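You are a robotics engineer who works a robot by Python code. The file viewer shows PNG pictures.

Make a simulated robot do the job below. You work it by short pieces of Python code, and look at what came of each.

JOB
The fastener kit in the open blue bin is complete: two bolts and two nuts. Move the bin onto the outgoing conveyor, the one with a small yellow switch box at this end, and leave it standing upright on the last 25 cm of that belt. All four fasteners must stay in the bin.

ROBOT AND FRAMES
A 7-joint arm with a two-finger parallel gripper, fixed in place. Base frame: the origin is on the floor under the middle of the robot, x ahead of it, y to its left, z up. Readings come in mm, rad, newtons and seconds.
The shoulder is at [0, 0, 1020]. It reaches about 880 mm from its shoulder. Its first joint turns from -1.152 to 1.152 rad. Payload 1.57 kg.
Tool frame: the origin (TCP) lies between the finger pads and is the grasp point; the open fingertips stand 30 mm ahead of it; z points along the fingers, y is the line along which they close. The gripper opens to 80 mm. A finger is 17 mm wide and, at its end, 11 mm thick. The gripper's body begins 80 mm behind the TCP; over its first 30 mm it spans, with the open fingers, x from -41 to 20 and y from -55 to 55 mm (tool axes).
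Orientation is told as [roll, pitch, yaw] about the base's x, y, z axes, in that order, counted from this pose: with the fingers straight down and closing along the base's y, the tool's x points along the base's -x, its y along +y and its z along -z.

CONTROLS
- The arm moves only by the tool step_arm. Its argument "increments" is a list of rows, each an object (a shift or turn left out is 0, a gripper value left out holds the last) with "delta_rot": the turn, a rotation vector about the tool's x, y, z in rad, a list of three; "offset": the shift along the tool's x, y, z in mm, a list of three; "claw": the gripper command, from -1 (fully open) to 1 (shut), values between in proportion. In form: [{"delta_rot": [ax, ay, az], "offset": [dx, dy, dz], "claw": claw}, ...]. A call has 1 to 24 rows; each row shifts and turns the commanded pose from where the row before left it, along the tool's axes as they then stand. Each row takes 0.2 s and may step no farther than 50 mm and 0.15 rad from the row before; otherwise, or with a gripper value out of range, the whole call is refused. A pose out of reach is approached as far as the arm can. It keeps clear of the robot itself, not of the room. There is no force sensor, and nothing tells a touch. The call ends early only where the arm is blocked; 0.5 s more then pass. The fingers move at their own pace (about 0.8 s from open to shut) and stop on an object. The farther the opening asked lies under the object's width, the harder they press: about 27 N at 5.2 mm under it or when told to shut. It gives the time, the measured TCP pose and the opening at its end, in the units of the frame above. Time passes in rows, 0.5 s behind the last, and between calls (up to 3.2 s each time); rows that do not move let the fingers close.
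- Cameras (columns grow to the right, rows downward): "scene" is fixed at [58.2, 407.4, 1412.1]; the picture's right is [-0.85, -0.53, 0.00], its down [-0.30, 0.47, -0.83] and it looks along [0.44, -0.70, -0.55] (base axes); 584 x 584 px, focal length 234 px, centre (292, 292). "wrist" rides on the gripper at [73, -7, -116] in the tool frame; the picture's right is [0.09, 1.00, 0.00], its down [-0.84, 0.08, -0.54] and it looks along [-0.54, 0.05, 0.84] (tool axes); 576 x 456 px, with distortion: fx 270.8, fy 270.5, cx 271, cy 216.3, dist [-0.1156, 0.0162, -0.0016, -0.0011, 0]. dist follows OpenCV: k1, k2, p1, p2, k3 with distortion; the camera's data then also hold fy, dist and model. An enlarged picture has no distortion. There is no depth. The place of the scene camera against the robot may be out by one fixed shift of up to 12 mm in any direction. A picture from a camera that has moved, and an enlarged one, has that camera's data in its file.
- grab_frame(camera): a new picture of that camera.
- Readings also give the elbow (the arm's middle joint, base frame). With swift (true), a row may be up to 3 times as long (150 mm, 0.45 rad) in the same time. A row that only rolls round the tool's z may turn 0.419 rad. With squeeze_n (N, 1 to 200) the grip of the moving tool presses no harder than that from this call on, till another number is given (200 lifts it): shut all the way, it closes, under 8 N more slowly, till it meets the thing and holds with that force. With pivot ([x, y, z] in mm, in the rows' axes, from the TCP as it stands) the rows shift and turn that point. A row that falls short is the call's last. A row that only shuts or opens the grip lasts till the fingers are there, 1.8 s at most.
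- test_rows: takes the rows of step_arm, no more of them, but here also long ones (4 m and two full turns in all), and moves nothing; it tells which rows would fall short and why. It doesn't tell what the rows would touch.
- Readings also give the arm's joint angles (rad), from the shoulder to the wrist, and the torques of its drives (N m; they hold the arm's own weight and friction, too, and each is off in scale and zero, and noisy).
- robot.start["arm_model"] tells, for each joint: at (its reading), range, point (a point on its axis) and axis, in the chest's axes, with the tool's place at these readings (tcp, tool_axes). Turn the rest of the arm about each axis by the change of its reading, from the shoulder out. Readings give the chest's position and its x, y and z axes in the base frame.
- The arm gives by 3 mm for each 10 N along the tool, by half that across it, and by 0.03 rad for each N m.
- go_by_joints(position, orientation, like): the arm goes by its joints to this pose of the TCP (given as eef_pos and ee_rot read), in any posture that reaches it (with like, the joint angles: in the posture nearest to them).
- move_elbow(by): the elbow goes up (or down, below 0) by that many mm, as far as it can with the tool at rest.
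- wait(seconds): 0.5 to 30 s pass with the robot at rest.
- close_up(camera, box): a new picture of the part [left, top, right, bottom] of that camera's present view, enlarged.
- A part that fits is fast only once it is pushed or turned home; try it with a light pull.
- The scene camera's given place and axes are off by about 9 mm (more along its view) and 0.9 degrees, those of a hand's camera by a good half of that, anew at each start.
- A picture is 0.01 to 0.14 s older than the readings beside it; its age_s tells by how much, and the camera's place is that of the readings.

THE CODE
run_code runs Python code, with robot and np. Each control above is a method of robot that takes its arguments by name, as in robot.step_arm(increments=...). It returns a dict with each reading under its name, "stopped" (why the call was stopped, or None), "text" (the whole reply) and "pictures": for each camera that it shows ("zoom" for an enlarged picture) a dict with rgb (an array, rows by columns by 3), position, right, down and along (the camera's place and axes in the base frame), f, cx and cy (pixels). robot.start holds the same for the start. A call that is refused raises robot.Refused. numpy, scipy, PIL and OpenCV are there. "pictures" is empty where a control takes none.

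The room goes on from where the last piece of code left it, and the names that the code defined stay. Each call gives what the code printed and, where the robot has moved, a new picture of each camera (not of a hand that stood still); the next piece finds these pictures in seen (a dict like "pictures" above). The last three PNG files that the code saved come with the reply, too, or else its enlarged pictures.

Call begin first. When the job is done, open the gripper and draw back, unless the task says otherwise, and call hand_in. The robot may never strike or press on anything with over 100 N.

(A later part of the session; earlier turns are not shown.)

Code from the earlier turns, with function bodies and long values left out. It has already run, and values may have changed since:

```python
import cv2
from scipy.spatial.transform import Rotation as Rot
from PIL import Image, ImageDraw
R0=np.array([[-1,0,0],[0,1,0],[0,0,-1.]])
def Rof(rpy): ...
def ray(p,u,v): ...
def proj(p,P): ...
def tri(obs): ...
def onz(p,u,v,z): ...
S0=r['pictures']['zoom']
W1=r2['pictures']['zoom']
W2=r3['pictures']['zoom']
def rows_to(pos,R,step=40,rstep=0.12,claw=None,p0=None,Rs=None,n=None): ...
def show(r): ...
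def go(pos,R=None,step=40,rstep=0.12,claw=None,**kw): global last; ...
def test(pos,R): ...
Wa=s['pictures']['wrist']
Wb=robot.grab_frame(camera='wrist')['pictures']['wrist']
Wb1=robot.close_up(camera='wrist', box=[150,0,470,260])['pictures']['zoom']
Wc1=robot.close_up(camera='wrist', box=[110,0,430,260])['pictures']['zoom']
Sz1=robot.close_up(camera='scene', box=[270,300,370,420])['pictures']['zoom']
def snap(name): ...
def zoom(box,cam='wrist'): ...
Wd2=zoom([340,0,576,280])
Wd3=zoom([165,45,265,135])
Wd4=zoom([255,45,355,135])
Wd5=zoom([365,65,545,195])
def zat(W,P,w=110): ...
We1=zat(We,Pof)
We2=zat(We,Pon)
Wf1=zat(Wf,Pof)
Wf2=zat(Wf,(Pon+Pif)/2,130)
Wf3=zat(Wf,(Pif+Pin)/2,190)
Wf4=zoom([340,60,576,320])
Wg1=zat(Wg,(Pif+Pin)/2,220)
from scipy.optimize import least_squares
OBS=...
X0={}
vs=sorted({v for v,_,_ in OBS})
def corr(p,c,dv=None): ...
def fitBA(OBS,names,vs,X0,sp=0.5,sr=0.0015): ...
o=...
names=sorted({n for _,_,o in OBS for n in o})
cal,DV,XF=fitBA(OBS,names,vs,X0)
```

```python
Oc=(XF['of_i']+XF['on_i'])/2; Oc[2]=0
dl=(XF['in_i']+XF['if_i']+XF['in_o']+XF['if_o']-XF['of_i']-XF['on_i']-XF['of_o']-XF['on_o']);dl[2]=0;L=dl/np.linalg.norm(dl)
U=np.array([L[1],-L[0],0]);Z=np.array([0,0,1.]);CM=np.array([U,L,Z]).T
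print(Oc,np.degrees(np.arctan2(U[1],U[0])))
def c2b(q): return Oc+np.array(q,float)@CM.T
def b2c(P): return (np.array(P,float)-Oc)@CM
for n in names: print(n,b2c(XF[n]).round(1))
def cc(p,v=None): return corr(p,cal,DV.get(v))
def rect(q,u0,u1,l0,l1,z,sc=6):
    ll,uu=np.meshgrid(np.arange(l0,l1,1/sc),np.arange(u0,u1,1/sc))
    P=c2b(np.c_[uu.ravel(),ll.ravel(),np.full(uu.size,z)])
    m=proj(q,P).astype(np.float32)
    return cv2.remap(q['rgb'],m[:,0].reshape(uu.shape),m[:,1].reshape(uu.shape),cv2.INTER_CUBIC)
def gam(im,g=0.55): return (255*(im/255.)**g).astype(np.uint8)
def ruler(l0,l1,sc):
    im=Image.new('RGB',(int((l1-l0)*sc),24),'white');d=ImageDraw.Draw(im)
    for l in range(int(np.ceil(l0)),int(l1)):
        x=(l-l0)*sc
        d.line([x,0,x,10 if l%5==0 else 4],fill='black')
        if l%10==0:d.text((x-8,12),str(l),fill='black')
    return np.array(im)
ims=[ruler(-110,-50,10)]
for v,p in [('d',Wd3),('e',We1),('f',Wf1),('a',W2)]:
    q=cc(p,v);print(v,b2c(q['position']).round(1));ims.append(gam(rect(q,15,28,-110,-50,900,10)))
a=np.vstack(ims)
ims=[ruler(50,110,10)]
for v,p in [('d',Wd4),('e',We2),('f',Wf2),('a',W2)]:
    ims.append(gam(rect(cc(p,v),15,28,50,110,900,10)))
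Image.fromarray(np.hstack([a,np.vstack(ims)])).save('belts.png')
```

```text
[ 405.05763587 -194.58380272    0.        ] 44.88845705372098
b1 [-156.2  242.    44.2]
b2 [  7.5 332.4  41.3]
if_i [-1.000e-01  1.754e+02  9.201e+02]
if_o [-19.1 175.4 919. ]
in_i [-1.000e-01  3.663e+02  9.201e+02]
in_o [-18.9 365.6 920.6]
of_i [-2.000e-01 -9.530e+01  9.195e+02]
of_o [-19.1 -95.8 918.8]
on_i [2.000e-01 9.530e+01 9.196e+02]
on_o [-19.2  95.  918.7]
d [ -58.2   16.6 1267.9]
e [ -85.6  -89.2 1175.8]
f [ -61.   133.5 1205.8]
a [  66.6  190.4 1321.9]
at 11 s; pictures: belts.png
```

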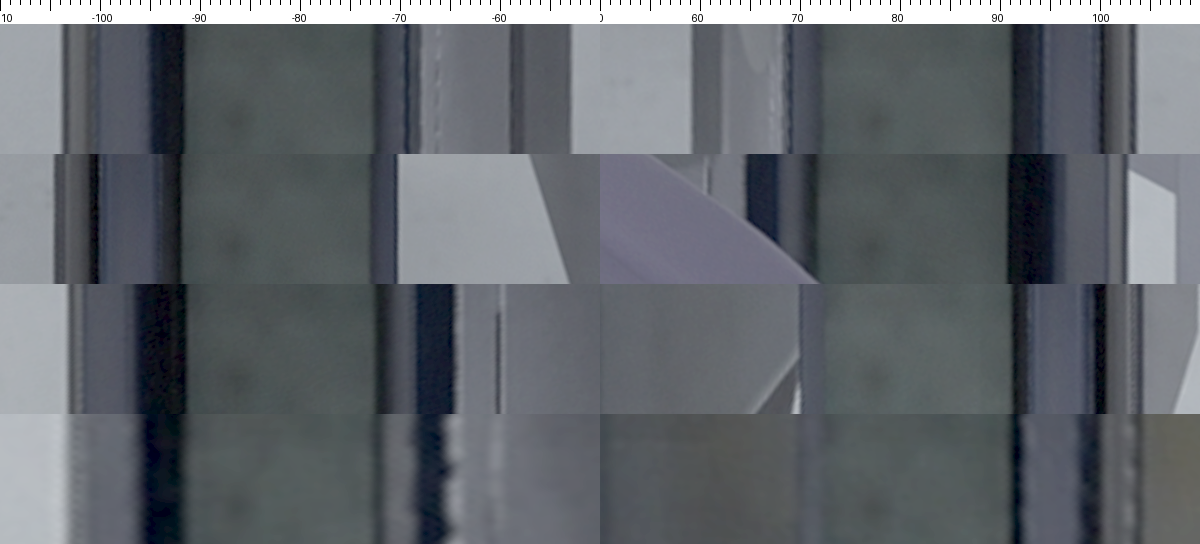

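```python
Wg2=zoom([170,70,400,330]);Wg3=zoom([190,220,340,330])
def T(obs):
    X,e=tri([(cc(p,v),a,b) for v,p,a,b in obs]);return b2c(X).round(1),e
print('A',T([('a',W1,262,400),('b',Wb1,284,439),('c',Wc1,206,388)]))
print('B',T([('a',W1,499,305),('b',Wb1,439,393),('c',Wc1,361,434),('f',Wf4,392,411)]))
print('C',T([('a',W1,56,90),('b',Wb1,122,253),('c',Wc1,193,73),('f',Wf4,142,152),('g',Wg1,57,280)]))
print('D',T([('b',Wb1,275,123),('c',Wc1,440,92),('f',Wf4,500,91),('g',Wg1,444,346),('d',Wd5,534,357)]))
print('near front bottom',T([('b',Wb1,300,97),('f',Wf4,398,43),('g',Wg1,463,292),('f',Wf3,497,231)]))
print('floor back far',T([('a',W1,280,308),('b',Wb1,300,362),('c',Wc1,272,331)]))
print('floor back near',T([('a',W1,455,224),('f',Wf4,343,302),('d',Wd2,300,413)]))
```

```text
A (array([255.3, 175.2, 971.2]), [0.3, 1.5, 1.8])
B (array([ 262.8,  309.3, 1020.9]), [1.1, 0.5, 0.2, 1.7])
C (array([ 27.4, 182.2, 970.3]), [2.3, 1.2, 0.9, 1.5, 0.8])
D (array([  33.2,  317.4, 1023.4]), [1.9, 1.3, 0.7, 1.4, 0.3])
near front bottom (array([ 35.5, 359.7, 910. ]), [0.7, 2.0, 0.8, 1.7])
floor back far (array([240.8, 226.7, 882.4]), [1.5, 2.3, 3.6])
floor back near (array([257.6, 347.2, 911.4]), [0.8, 0.7, 0.8])
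at 11 s; pictures: 055_zoom.png, 056_zoom.png
```

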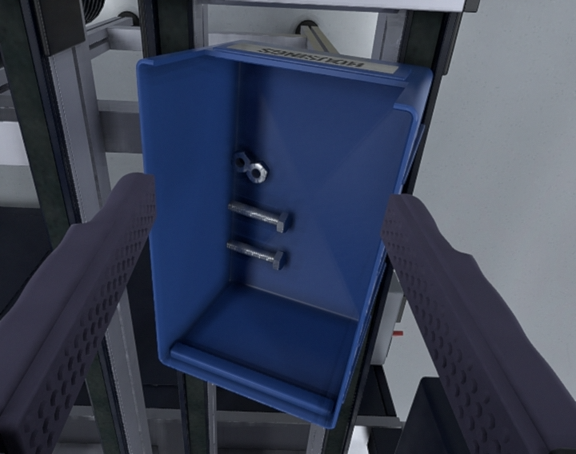

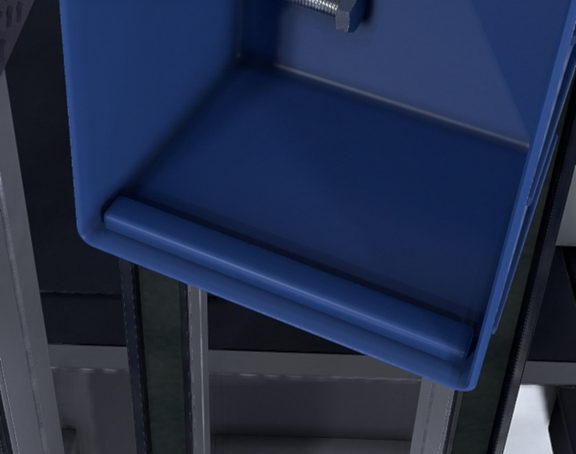

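```python
from scipy.spatial import ConvexHull
def bmask(im,thr=22):
    f=cv2.GaussianBlur(im.astype(np.float32),(0,0),0.8)
    m=((f[...,2]-f[...,0]>thr+8)&(f[...,1]-f[...,0]>6)&(f[...,2]>1.4*f[...,0])).astype(np.uint8)
    m=cv2.morphologyEx(m,cv2.MORPH_OPEN,np.ones((3,3),np.uint8))
    n,lab,st,_=cv2.connectedComponentsWithStats(m)
    return (lab==1+np.argmax(st[1:,4])).astype(np.uint8)
def outline(im):
    m=bmask(im);c=max(cv2.findContours(m,cv2.RETR_EXTERNAL,cv2.CHAIN_APPROX_NONE)[0],key=len)[:,0].astype(float)
    h,w=m.shape;k=(c[:,0]>2)&(c[:,1]>2)&(c[:,0]<w-3)&(c[:,1]<h-3)
    return c[k][::4]
def boxpts(Lb,Wb_,Hb,rc=5,tp=0):
    P=[]
    for sx in(-1,1):
        for sy in(-1,1):
            for a in np.linspace(0,np.pi/2,4):
                for z,t in((0,tp+2),(2,tp),(Hb,0)):
                    P.append([sx*(Lb/2-rc+(rc-t)*np.cos(a)),sy*(Wb_/2-rc+(rc-t)*np.sin(a)),z])
    return np.array(P)
def binw(x,P): return c2b(P@Rot.from_euler('xyz',x[3:6]).as_matrix().T+x[:3])
def sd(q,Pw,pts):
    h=ConvexHull(proj(q,Pw)).equations
    return (pts@h[:,:2].T+h[:,2]).max(1)+0.5
BV=[('a',W1),('b',Wb1),('c',Wc1),('d',Wd2),('f',Wf4),('g',Wg2),('g',Wg3),('g',Wg1),('d',Wd5)]
BO=[(cc(p,v),outline(p['rgb'])) for v,p in BV]
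def resb(x):
    Pw=binw(x,boxpts(*x[6:9]))
    return np.concatenate([sd(q,Pw,pts) for q,pts in BO])
x=np.array([145,292,880,0.37,0,-0.03,235,147,125.])
for fs in(4,1.5,0.8): x=least_squares(resb,x,loss='cauchy',f_scale=fs,x_scale=[1,1,1,.01,.01,.01,1,1,1]).x
print(x.round(3));xb=x.copy()
def overlay(q,Pw,pts=None):
    im=gam(q['rgb'],0.8).copy();pp=proj(q,Pw);h=ConvexHull(pp)
    cv2.polylines(im,[(pp[h.vertices]*16).astype(np.int32)],True,(255,255,0),1,cv2.LINE_AA,4)
    if pts is not None:
        for a in pts: im[int(a[1]),int(a[0])]=(255,0,0)
    return im
ims=[overlay(q,binw(x,boxpts(*x[6:9])),pts)[:454,:576] for q,pts in BO]
Image.fromarray(np.vstack([np.hstack(ims[0:3]),np.hstack(ims[3:6])])).save('fit.png')
```

```text
[ 1.46650e+02  2.72165e+02  9.27366e+02  3.90000e-01  1.10000e-02
 -3.40000e-02  2.34043e+02  1.51156e+02  7.27380e+01]
at 11 s; pictures: fit.png
```

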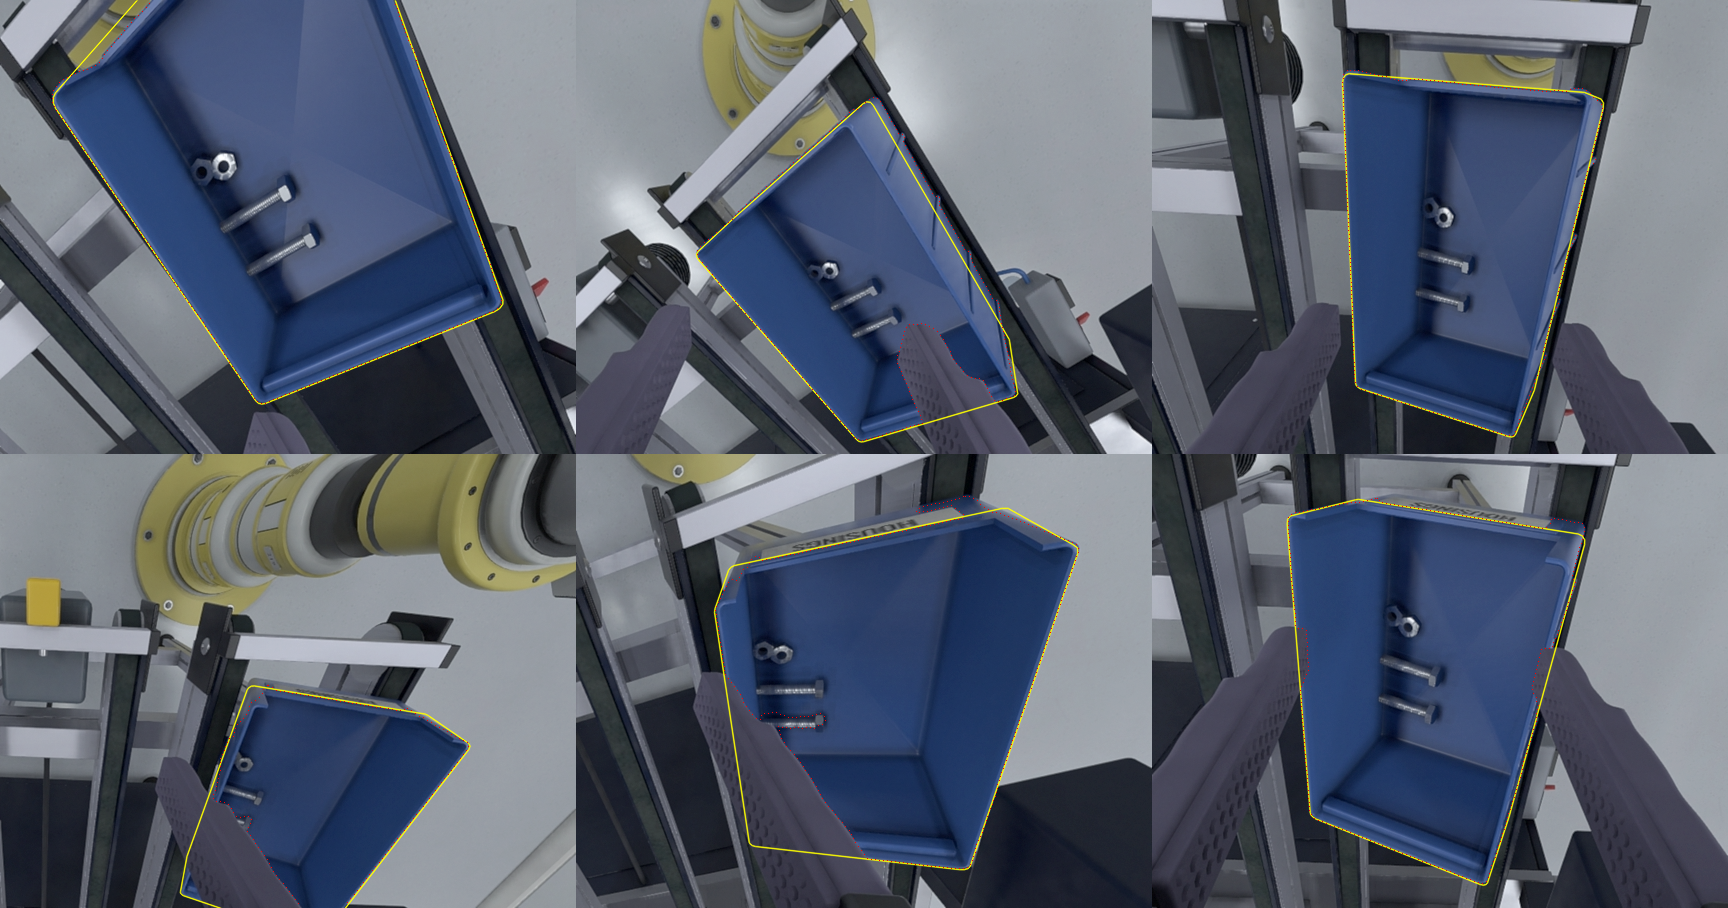

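```python
Sz3=zoom([280,275,378,373],'scene')
man=[(cc(Wb1,'b'),np.array([[286,106],[299,97],[316,122],[345,173],[376,226],[407,279]],float)),
(cc(Wf4,'f'),np.array([[180,92],[250,75],[320,59],[385,43],[410,47],[450,68],[165,108]],float)),
(cc(Wf3,'f'),np.array([[135,314],[250,288],[400,254],[485,231],[530,246]],float)),
(cc(Wg1,'g'),np.array([[190,253],[320,271],[450,288],[465,300],[120,265]],float)),
(cc(Wd5,'d'),np.array([[135,233],[250,255],[390,277],[460,313],[113,255]],float))]
def resb2(x):
    Pw=binw(x,boxpts(*x[6:9],5,x[9]))
    return np.concatenate([sd(q,Pw,pts[::3]) for q,pts in BO]+[sd(q,Pw,pts)-0.5 for q,pts in man]*6)
x=np.array([146.5,292,880,0.39,0.01,-0.034,234,151,124.,0])
for fs in(1.5,0.8): x=least_squares(resb2,x,loss='cauchy',f_scale=fs,x_scale=[1,1,1,.01,.01,.01,1,1,1,1]).x
np.set_printoptions(suppress=True);print(x.round(3));xb=x.copy()
ims=[overlay(q,binw(x,boxpts(*x[6:9],5,x[9])),pts)[:454,:576] for q,pts in man+[BO[2]]]
Image.fromarray(np.vstack([np.hstack(ims[0:3]),np.hstack(ims[3:6])])).save('fit.png')
Image.fromarray(Sz3['rgb']).save('sz3.png')
print(b2c(binw(x,np.array([[a*x[6]/2,b*x[7]/2,c*x[8]] for a in(-1,1) for b in(-1,1) for c in(0,1)]))).round(1))
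```

```text
[146.435 292.562 877.125   0.387   0.012  -0.033 234.197 150.762 127.21
   3.601]
[[  26.7  226.7  850.1]
 [  26.5  178.7  967.9]
 [  32.1  366.2  907. ]
 [  31.9  318.2 1024.8]
 [ 260.8  218.9  847.3]
 [ 260.6  170.9  965.1]
 [ 266.1  358.4  904.2]
 [ 265.9  310.4 1022. ]]
at 11 s; pictures: fit.png, sz3.png
```

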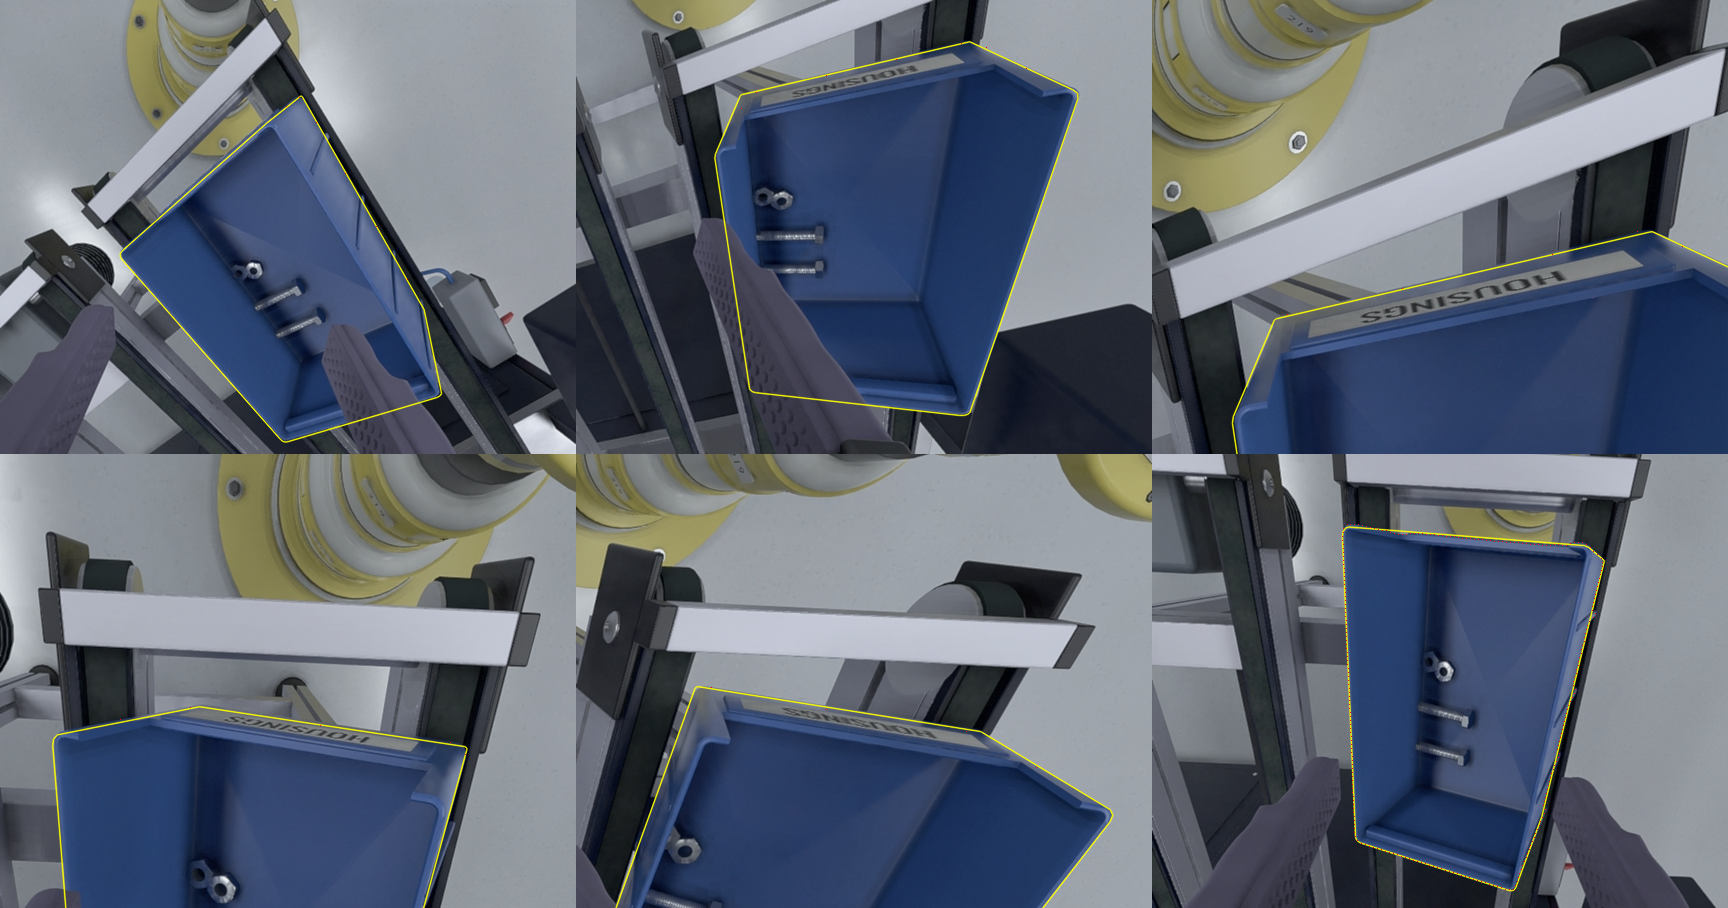

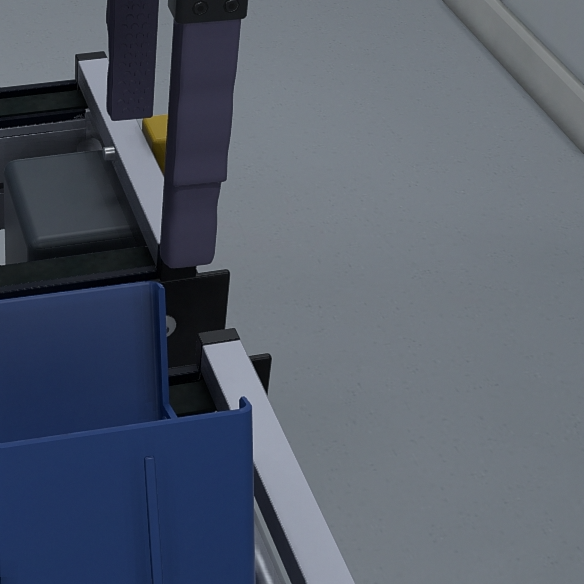

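```python
print('cab',tri([(cc(Wa,'a'),500,98),(cc(Wb,'b'),462,176)]),tri([(cc(Wa,'a'),572,53),(cc(Wb,'b'),522,133)]))
Rb=Rot.from_euler('xyz',xb[3:6]).as_matrix()
Rg=CM@Rb@Rot.from_euler('x',-0.02).as_matrix()@R0
Pg=binw(xb,np.array([[0,xb[7]/2-2.2,xb[8]-33]]))[0]
print(Pg,b2c(Pg),Rg.round(3))
Ppre=Pg-Rg[:,2]*110
print(Ppre)
test(Ppre,Rg)
```

```text
cab (array([340. , 343.3, 904. ]), [0.3, 0.3]) (array([258.9, 423.5, 910.4]), [3.3, 3.3])
[281.36771292 140.54234961 991.97585783] [148.87610724 324.72240408 991.97585783] [[-0.732 -0.633 -0.253]
 [-0.682  0.686  0.255]
 [ 0.012  0.359 -0.933]]
[ 309.15612653  112.5004047  1094.64743809]
every row is in reach
at 11 s; pictures: scene, wrist
```

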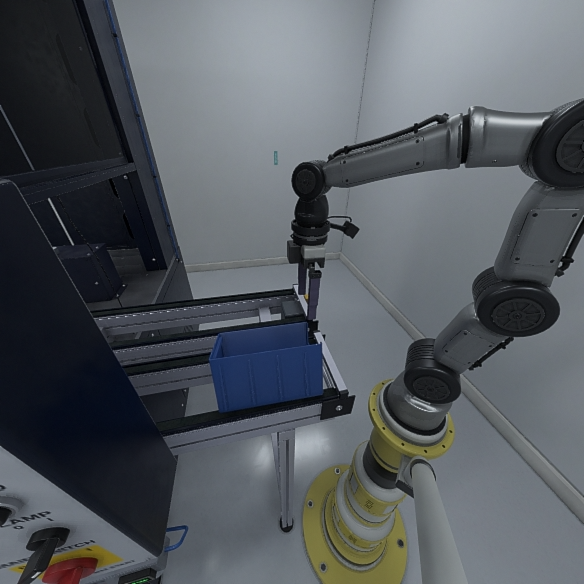

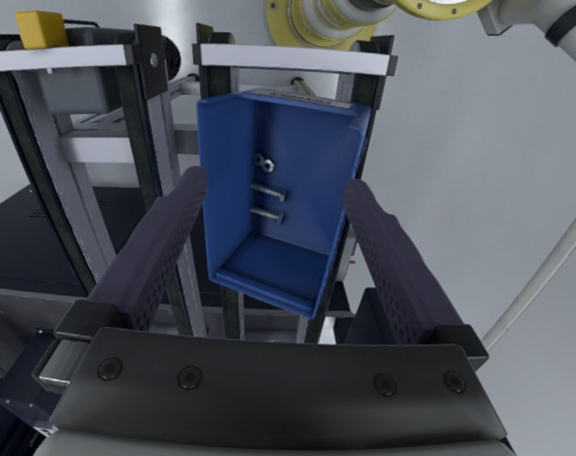

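```python
r=go(c2b([40,290,1115]),Rg)
robot.wait(seconds=0.5)
Wh=snap('h')
Wh1=zat(Wh,(XF['if_i']+XF['in_i'])/2,220)
Wh2=zat(Wh,(XF['on_i']+XF['if_i'])/2,140)
```

```text
{'time_s': 12.3, 'eef_pos': [228.5, 38.4, 1117.8], 'ee_rot': [0.373, 0.012, 0.744], 'finger_gap': 80.0, 'joint angles': [0.063, -0.185, 0.213, 1.857, 0.246, 1.538, -0.85], 'joint torques': [-0.33, -2.99, -4.95, -4.01, 0.14, 0.23, 0.09], 'elbow': [1.2, -0.8, 1386.4], 'stopped': None}
at 13 s; pictures: scene, wrist, 063_zoom.png, 064_zoom.png
```

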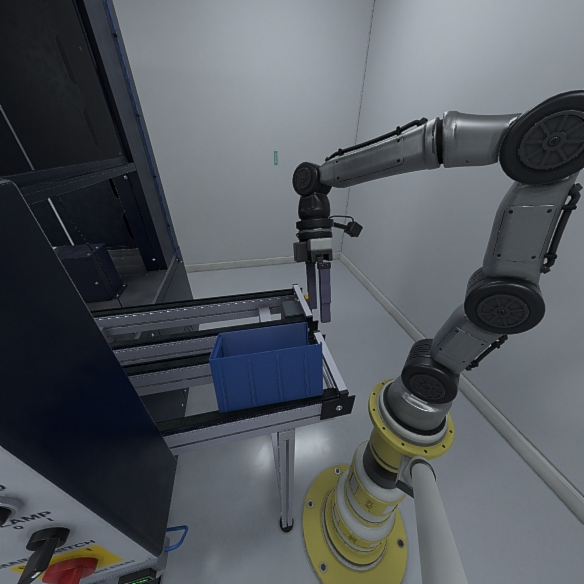

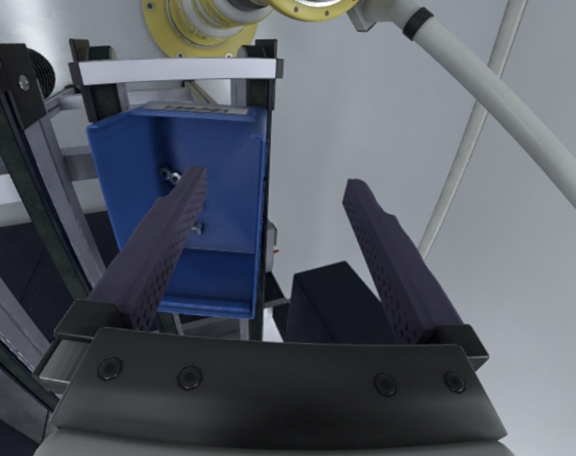

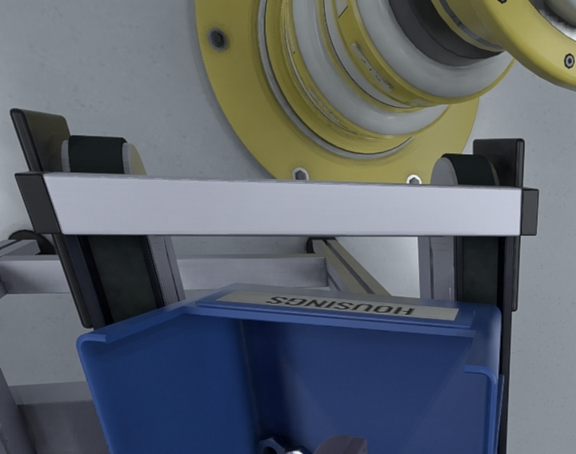

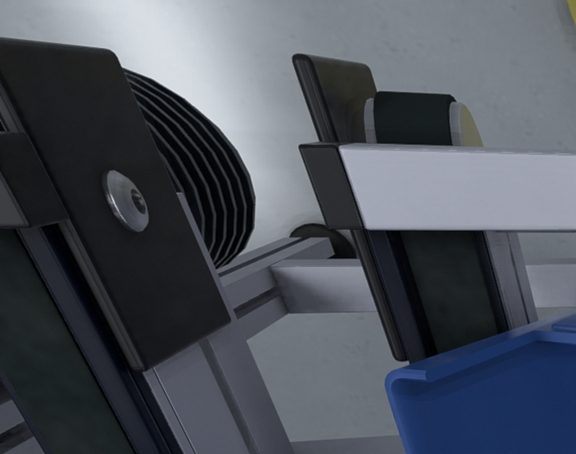

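```python
OBS+= [('h',Wh1,{'if_o':(43,175),'if_i':(61,233),'in_o':(522,189),'in_i':(520,235),'b1':(218,39)}),('h',Wh2,{'if_o':(339,147),'if_i':(365,229)})]
vs=sorted({v for v,_,_ in OBS})
cal2,DV2,XF2=fitBA(OBS,names,vs,XF)
r=go(Ppre,Rg,claw=-0.1)
robot.wait(seconds=0.5)
Wi=snap('i')
```

```text
d of_o [-1.1  0.1]; d of_i [ 1.2 -0.6]; d on_o [0.8 5.9]; d on_i [-0.8 -0.9]; d b2 [-0.3  0. ]; d if_o [ 0.2 -1.3]; d if_i [-0.5 -0.7]; d in_o [-0.1  0.1]; d in_i [ 0.5 -0. ]; d b1 [0.  0.1]; d b2 [-0.   0.2]; e of_o [ 0.8 -0.2]; e of_i [-0.8  0.3]; e on_o [ 0.1 -1.7]; e on_i [-0.4  1.8]; e if_o [ 0.3 -0.3]; e if_i [-0.7  0.1]; e in_o [0.8 0.7]; e in_i [-0.3 -0.3]; f of_o [ 0.2 -0. ]; f of_i [-0.2  0.2]; f on_o [-0.6  0.3]; f on_i [ 0.7 -0.7]; f if_o [-0.1  0.2]; f if_i [1.1 0.5]; f in_o [-1.3 -1.1]; f in_i [-0.1  3.7]; f b2 [0.6 0.7]; f b1 [-0.1 -0.3]; f b2 [ 0.2 -1.2]; g if_o [-0.4  0.2]; g if_i [-0.3 -0.2]; g in_o [0.  0.1]; g in_i [-0.1 -0.2]; g b1 [ 0.7 -0.1]; c if_o [ 0.4 -0. ]; c if_i [ 0.2 -0.8]; c in_o [0.1 0.6]; c in_i [ 0.4 -0.5]; b if_o [0.5 0.5]; b if_i [-0.4  0.7]; b in_o [ 0.2 -1. ]; b in_i [-0.8 -1. ]; b b1 [-1.2  1.9]; b b2 [-0.4  1.5]; a of_o [0.5 2. ]; a of_i [-0.1 -0.6]; a on_o [-0.4 -0.8]; a on_i [-0.5 -0.4]; h if_o [0.2 0.3]; h if_i [0.7 0.5]; h in_o [-0.2  0.6]; h in_i [ 0.5 -0.3]; h b1 [0.2 0.2]; h if_o [-0.2  0.1]; h if_i [-0.4 -0.5]; 
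cal [-0.0038 -0.0147  0.0041 -1.399   0.5087  5.5125] sd [0.0034 0.003  0.0024 1.3025 2.0275 2.0809] cost 18.863864224814954
a [-0.0005  0.0006  0.     -0.1522 -0.1221  0.0404]
b [-0.0008 -0.0008  0.0005 -0.0451 -0.1117  0.0716]
c [ 0.0002  0.0017 -0.0003 -0.4402  0.044   0.0288]
d [-0.0007  0.0003  0.0001 -0.1846 -0.2066 -0.0395]
e [ 0.0002 -0.0001 -0.0002  0.1456 -0.0208  0.0449]
f [ 0.0003 -0.0004 -0.0003  0.5685  0.4245 -0.1976]
g [-0.0002 -0.     -0.0001  0.1103 -0.1297  0.0225]
h [ 0.001  -0.0002 -0.      0.072   0.2148  0.0161]
b1 [ 124.1 -134.8   43.8] [ 4.   3.3 17.1]
b2 [175.5  45.3  36.5] [ 4.6  4.4 20.4]
if_i [281.4 -70.7 916.5] [1.2 1.1 2.9]
if_o [267.9 -84.1 915.4] [1.2 1.1 2.9]
in_i [146.5  64.3 916.4] [1.4 1.4 3.2]
in_o [133.5  50.6 916.7] [1.5 1.4 3.2]
of_i [ 472.6 -262.1  916.2] [1.1 1.2 3.2]
of_o [ 459.6 -275.8  915.5] [1.2 1.2 3.2]
on_i [ 338.2 -127.2  916.1] [1.1 1.2 2.9]
on_o [ 324.7 -141.1  915.3] [1.2 1.2 2.9]
{'time_s': 13.8, 'eef_pos': [309.1, 113.9, 1096.6], 'ee_rot': [0.368, 0.013, 0.749], 'finger_gap': 43.8, 'joint angles': [-0.155, 0.051, 0.22, 1.651, 0.298, 1.449, -0.661], 'joint torques': [0.31, -6.61, -6.54, -3.88, 0.28, 0.16, 0.01], 'elbow': [86.0, 15.2, 1376.5], 'stopped': None}
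at 14 s; pictures: scene, wrist
```

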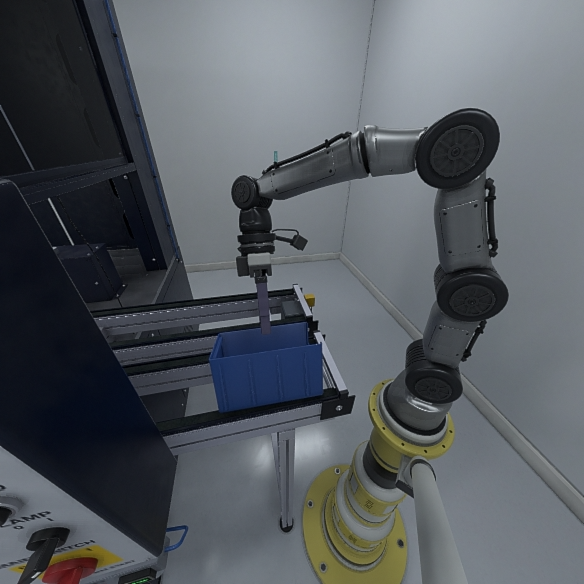

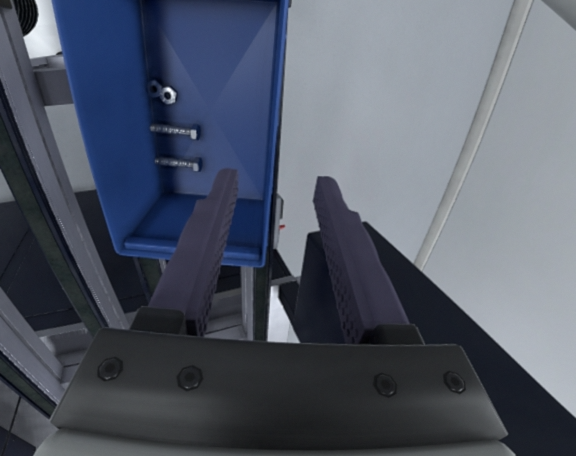

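```python
cal,DV,XF=cal2,DV2,XF2
Oc=(XF['of_i']+XF['on_i'])/2; Oc[2]=0
dl=(XF['in_i']+XF['if_i']+XF['in_o']+XF['if_o']-XF['of_i']-XF['on_i']-XF['of_o']-XF['on_o']);dl[2]=0;L=dl/np.linalg.norm(dl)
U=np.array([L[1],-L[0],0]);CM=np.array([U,L,Z]).T
ZB=896.6
Wi1=zoom([50,0,350,280])
BV2=BV+[('h',Wh1),('i',Wi1)]
BO=[(cc(p,v),outline(p['rgb'])) for v,p in BV2]
man=[(cc(p,v),m[1]) for (v,p),m in zip([('b',Wb1),('f',Wf4),('f',Wf3),('g',Wg1),('d',Wd5)],man)]
x=xb.copy()
for fs in(3,1.5,0.8): x=least_squares(resb2,x,loss='cauchy',f_scale=fs,x_scale=[1,1,1,.01,.01,.01,1,1,1,1]).x
print(x.round(3));xb=x.copy()
Image.fromarray(overlay(BO[-1][0],binw(x,boxpts(*x[6:9],5,x[9])),BO[-1][1])).save('fit.png')
Rb=Rot.from_euler('xyz',xb[3:6]).as_matrix()
Rg=CM@Rb@Rot.from_euler('x',-0.02).as_matrix()@R0
Pg=binw(xb,np.array([[0,xb[7]/2-2.2,xb[8]-33]]))[0]
print(Pg)
r=go(Pg-Rg[:,2]*45,Rg,step=20)
```

```text
[146.228 293.021 873.419   0.392   0.01   -0.034 234.614 150.774 127.319
   4.038]
[280.92234331 139.8531167  988.53543439]
{'time_s': 15.5, 'eef_pos': [291.3, 128.1, 1033.6], 'ee_rot': [0.368, 0.008, 0.75], 'finger_gap': 43.8, 'joint angles': [-0.204, 0.017, 0.323, 1.791, 0.328, 1.234, -0.688], 'joint torques': [0.43, -6.08, -6.52, -3.69, 0.17, 0.32, 0.03], 'elbow': [88.2, 17.4, 1370.2], 'stopped': None}
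at 15 s; pictures: scene, wrist, fit.png
```

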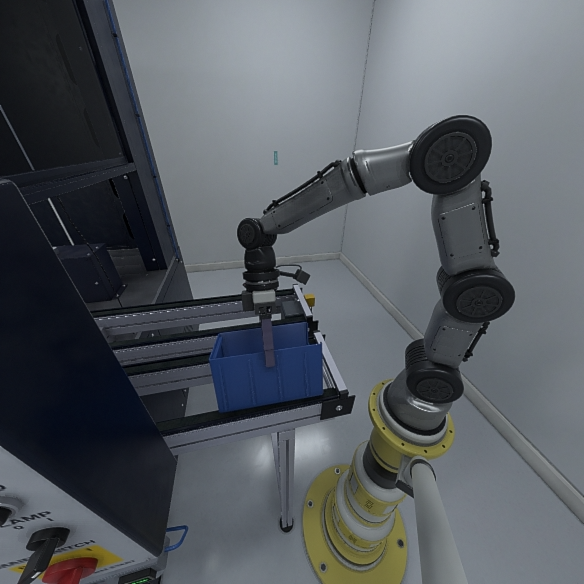

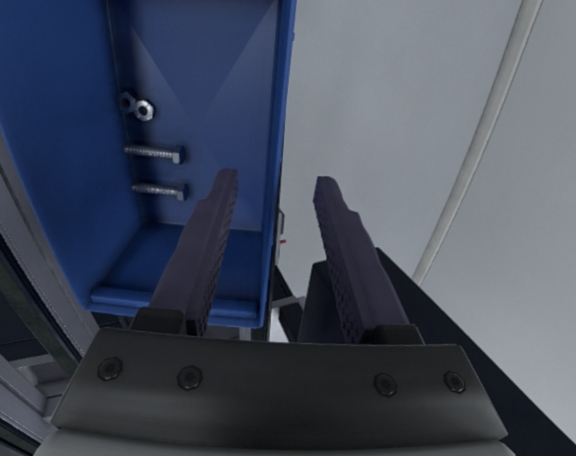

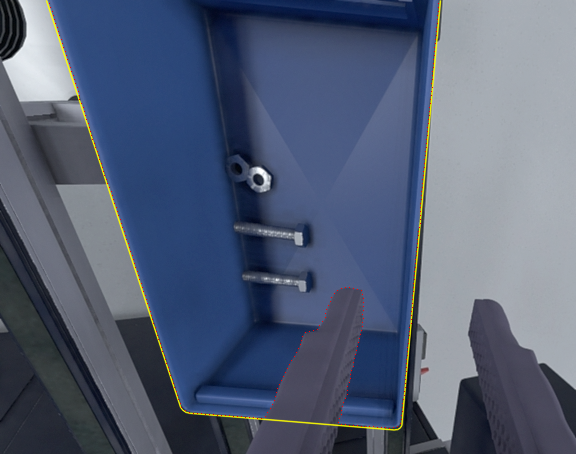

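```python
r=go(Pg,Rg,step=15)
r=go(Pg,Rg,claw=0.55)
robot.wait(seconds=0.5)
z1=zoom([215,300,325,410],'scene')
z2=zoom([180,100,380,340])
```

```text
{'time_s': 16.7, 'eef_pos': [280.7, 138.6, 988.3], 'ee_rot': [0.368, 0.009, 0.75], 'finger_gap': 43.8, 'joint angles': [-0.239, 0.026, 0.396, 1.854, 0.358, 1.087, -0.71], 'joint torques': [0.09, -6.44, -6.39, -3.2, 0.18, 0.22, 0.01], 'elbow': [105.9, 25.8, 1363.4], 'stopped': None}
{'time_s': 17.5, 'eef_pos': [280.6, 138.6, 988.3], 'ee_rot': [0.368, 0.009, 0.75], 'finger_gap': 18.0, 'joint angles': [-0.239, 0.026, 0.396, 1.854, 0.358, 1.087, -0.71], 'joint torques': [0.04, -5.92, -6.45, -3.39, 0.14, 0.28, 0.04], 'elbow': [105.9, 25.8, 1363.4], 'stopped': None}
at 18 s; pictures: scene, wrist, 076_zoom.png, 077_zoom.png
```

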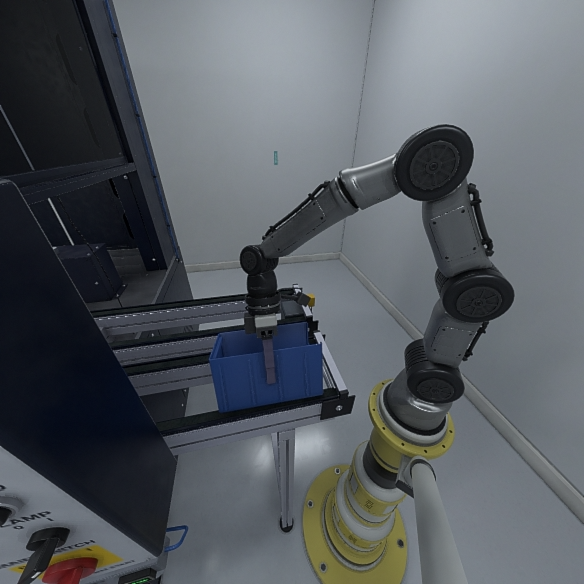

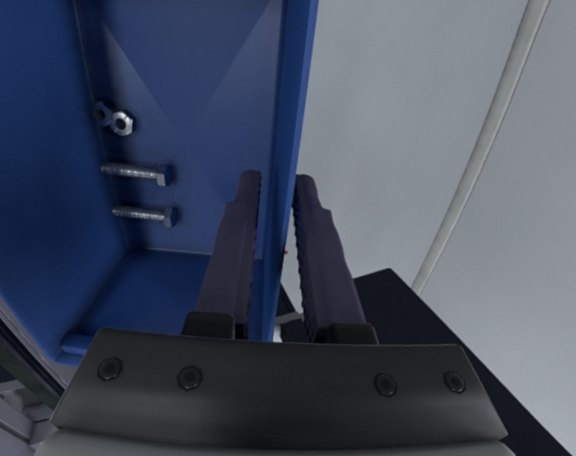

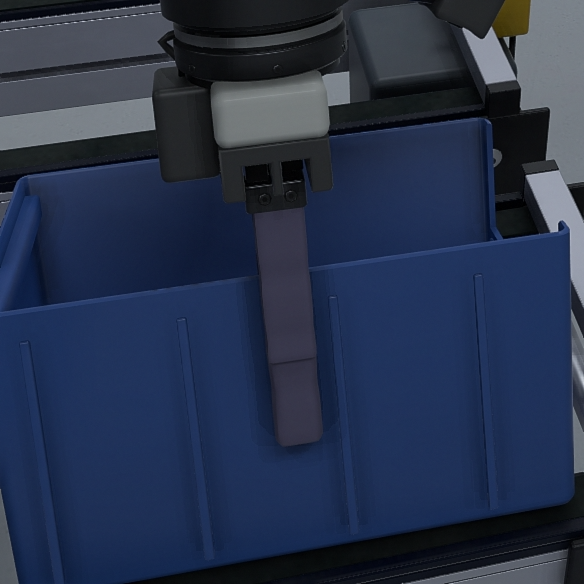

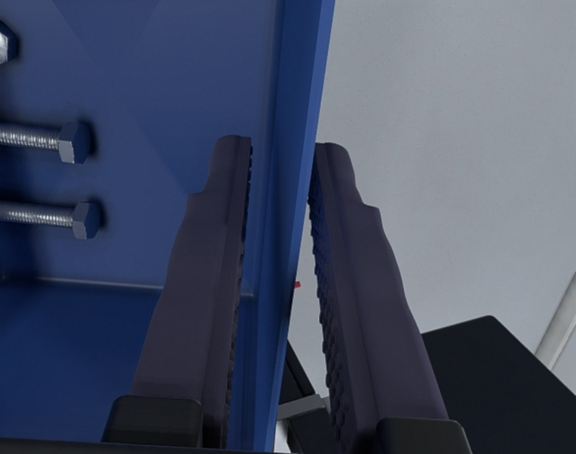

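```python
r=go(Pg,Rg,claw=1.0)
robot.wait(seconds=0.5)
Wj=snap('j')
r=go(Pg+[0,0,15],Rg,step=5)
robot.wait(seconds=0.5)
z1=zoom([200,290,350,440],'scene')
```

```text
{'time_s': 18.6, 'eef_pos': [280.5, 138.9, 988.8], 'ee_rot': [0.364, 0.008, 0.751], 'finger_gap': 3.0, 'joint angles': [-0.243, 0.024, 0.394, 1.855, 0.354, 1.086, -0.709], 'joint torques': [0.39, -5.63, -6.13, -3.22, -0.1, 0.03, 0.14], 'elbow': [101.8, 27.4, 1363.2], 'stopped': None}
{'time_s': 20.2, 'eef_pos': [281.0, 140.6, 1001.9], 'ee_rot': [0.379, 0.008, 0.752], 'finger_gap': 3.0, 'joint angles': [-0.237, 0.021, 0.374, 1.836, 0.358, 1.138, -0.702], 'joint torques': [0.23, -6.97, -7.86, -4.42, 0.33, 0.28, -0.02], 'elbow': [102.3, 24.2, 1362.9], 'stopped': None}
at 21 s; pictures: scene, wrist, 084_zoom.png
```

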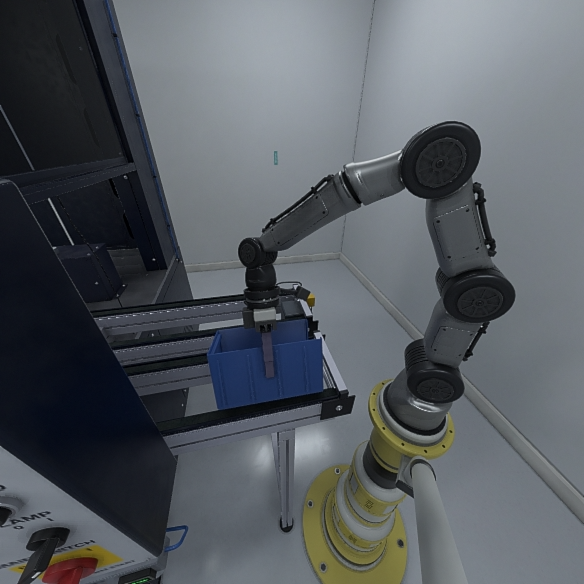

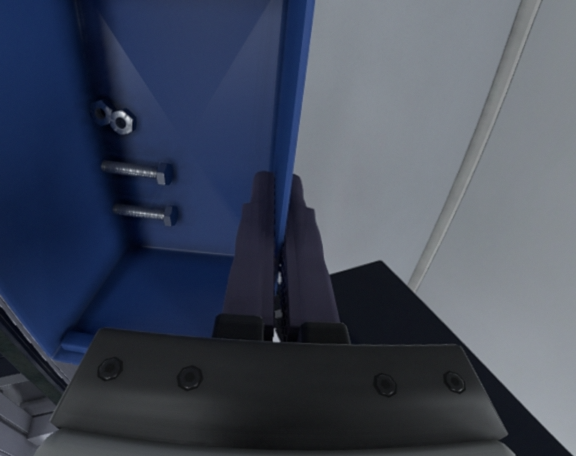

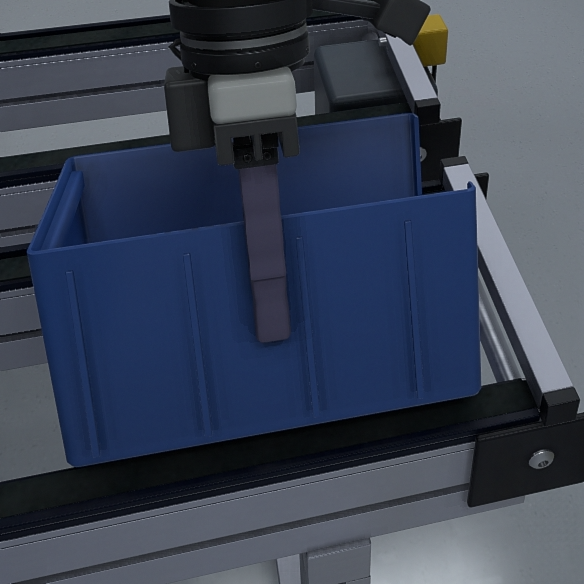

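```python
r=go(Pg+[0,0,85],Rg,step=10)
# bin pose in the tool frame as grasped
Rb_w=CM@Rb; Rin=Rg.T@Rb_w; pin=Rg.T@(c2b(xb[:3])-Pg)
print(pin)
def tool_for(cpos,yaw,roll=0,pitch=0):
    Rw=CM@Rot.from_euler('xyz',[roll,pitch,yaw]).as_matrix(); Rt=Rw@Rin.T
    return c2b(cpos)-Rt@pin,Rt
_,Rl=tool_for([0,0,0],xb[5])
r=go(Pg+[0,0,85],Rl,rstep=0.035)
robot.wait(seconds=0.5)
Wk=snap('k');Sk=zoom([170,240,370,440],'scene')
```

```text
{'time_s': 22.4, 'eef_pos': [280.7, 139.3, 1073.4], 'ee_rot': [0.373, 0.008, 0.752], 'finger_gap': 3.0, 'joint angles': [-0.237, -0.017, 0.272, 1.754, 0.328, 1.344, -0.62], 'joint torques': [0.32, -7.0, -7.75, -5.08, 0.41, 0.28, -0.03], 'elbow': [70.5, 19.0, 1378.0], 'stopped': None}
[ -0.         -71.28618415  95.76359509]
{'time_s': 25.1, 'eef_pos': [281.4, 139.8, 1074.0], 'ee_rot': [-0.018, 0.002, 0.747], 'finger_gap': 3.0, 'joint angles': [-0.473, -0.119, 0.272, 1.815, -0.019, 1.171, -0.267], 'joint torques': [-0.12, -6.25, -7.36, -5.18, -0.48, -0.2, 0.05], 'elbow': [29.3, 16.7, 1383.0], 'stopped': None}
at 26 s; pictures: scene, wrist, 090_zoom.png
```

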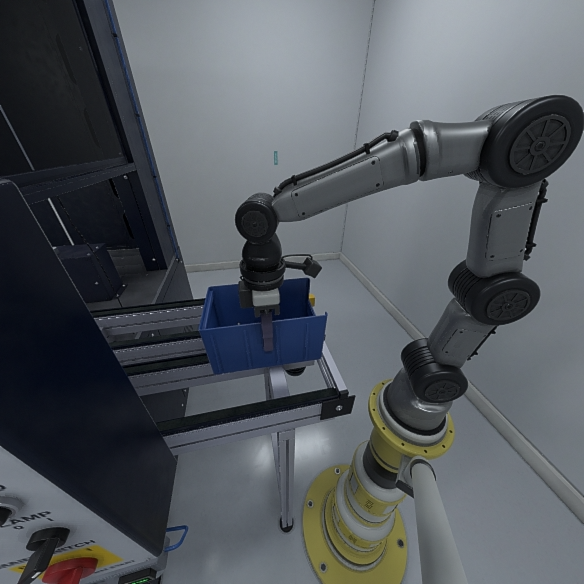

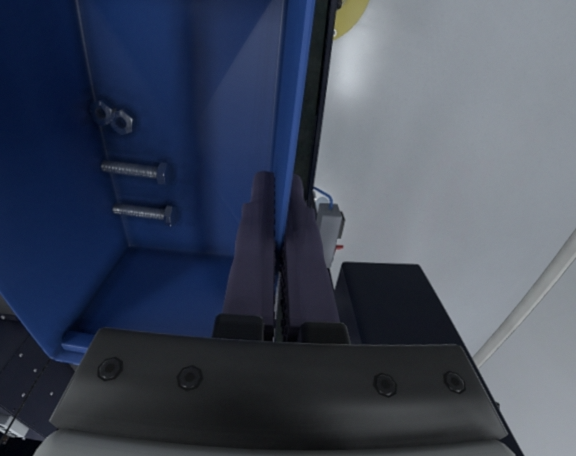

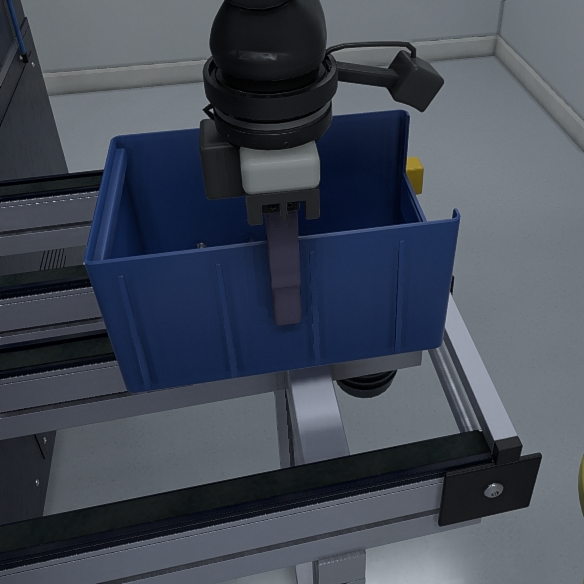

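```python
SO=[(Sz1,{'if_i':(265,160),'if_o':(294,155),'in_i':(386,443),'in_o':(425,435),'on_i':(227,79),'on_o':(255,75)}),
(Sz3,{'of_i':(79,60),'of_o':(107,58),'if_i':(205,345),'if_o':(240,340)})]
BP=boxpts(*xb[6:9],5,xb[9])
oS0=outline(S0['rgb'])
def ress(c):
    out=[]
    for p,o in SO:
        q=corr(p,c)
        for n,uv in o.items(): out+=list((proj(q,XF[n])[0]-uv)/1.0)
    out+=list(sd(corr(S0,c),binw(xb,BP),oS0[::2])*0.7)
    return np.r_[out,c[:3]/0.015,c[3:]/9]
cs=np.zeros(6)
for fs in(10,3,1): cs=least_squares(ress,cs,loss='cauchy',f_scale=fs,x_scale=[.01]*3+[5]*3).x
print(cs.round(4),ress(cs)[:20].round(1))
def binpose(rr):
    Rt=Rof(rr['ee_rot']);p=np.array(rr['eef_pos'])+Rt@pin
    return np.r_[b2c(p),Rot.from_matrix(CM.T@Rt@Rin).as_euler('xyz')]
rr=robot.wait(seconds=0.5);xk=binpose(rr);print(xk.round(3))
Image.fromarray(np.hstack([overlay(corr(S0,cs),binw(xb,BP),oS0),overlay(corr(Sk,cs),binw(xk,BP))])).save('fit.png')
def draw(q,x,im=None):
    im=gam(q['rgb'],0.7).copy() if im is None else im
    l,w,h,t=xb[6]/2,xb[7]/2,xb[8],xb[9]
    for z,a,b in((h,l,w),(h,l-3,w-3),(3,l-t-3,w-t-3)):
        c=np.array([[-a,-b,z],[a,-b,z],[a,b,z],[-a,b,z],[-a,-b,z]])
        P=binw(x,np.vstack([np.linspace(c[i],c[i+1],150) for i in range(4)]))
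        d=P-q['position'];k=(d@q['along'])/np.linalg.norm(d,axis=1)>0.55
        for u,v in proj(q,P[k]):
            if 0<=u<im.shape[1]-1 and 0<=v<im.shape[0]-1: im[int(round(v)),int(round(u))]=(255,255,0)
    return im
Image.fromarray(cv2.resize(draw(cc(Wk),xk),None,fx=2,fy=2)).save('fit2.png')
```

```text
[ 0.0363 -0.0029 -0.0049  3.0655 29.6523 30.1088] [ -2.1  -2.2  -0.7  -0.3   0.7 -10.4  -0.1 -11.4  -0.6  -1.   -0.4  -0.1
   0.4   8.6   0.6   8.   -2.2  -2.8  -0.   -1.7]
[145.71  251.315 979.39    0.004   0.003  -0.037]
at 26 s; pictures: scene, wrist, fit.png, fit2.png
```

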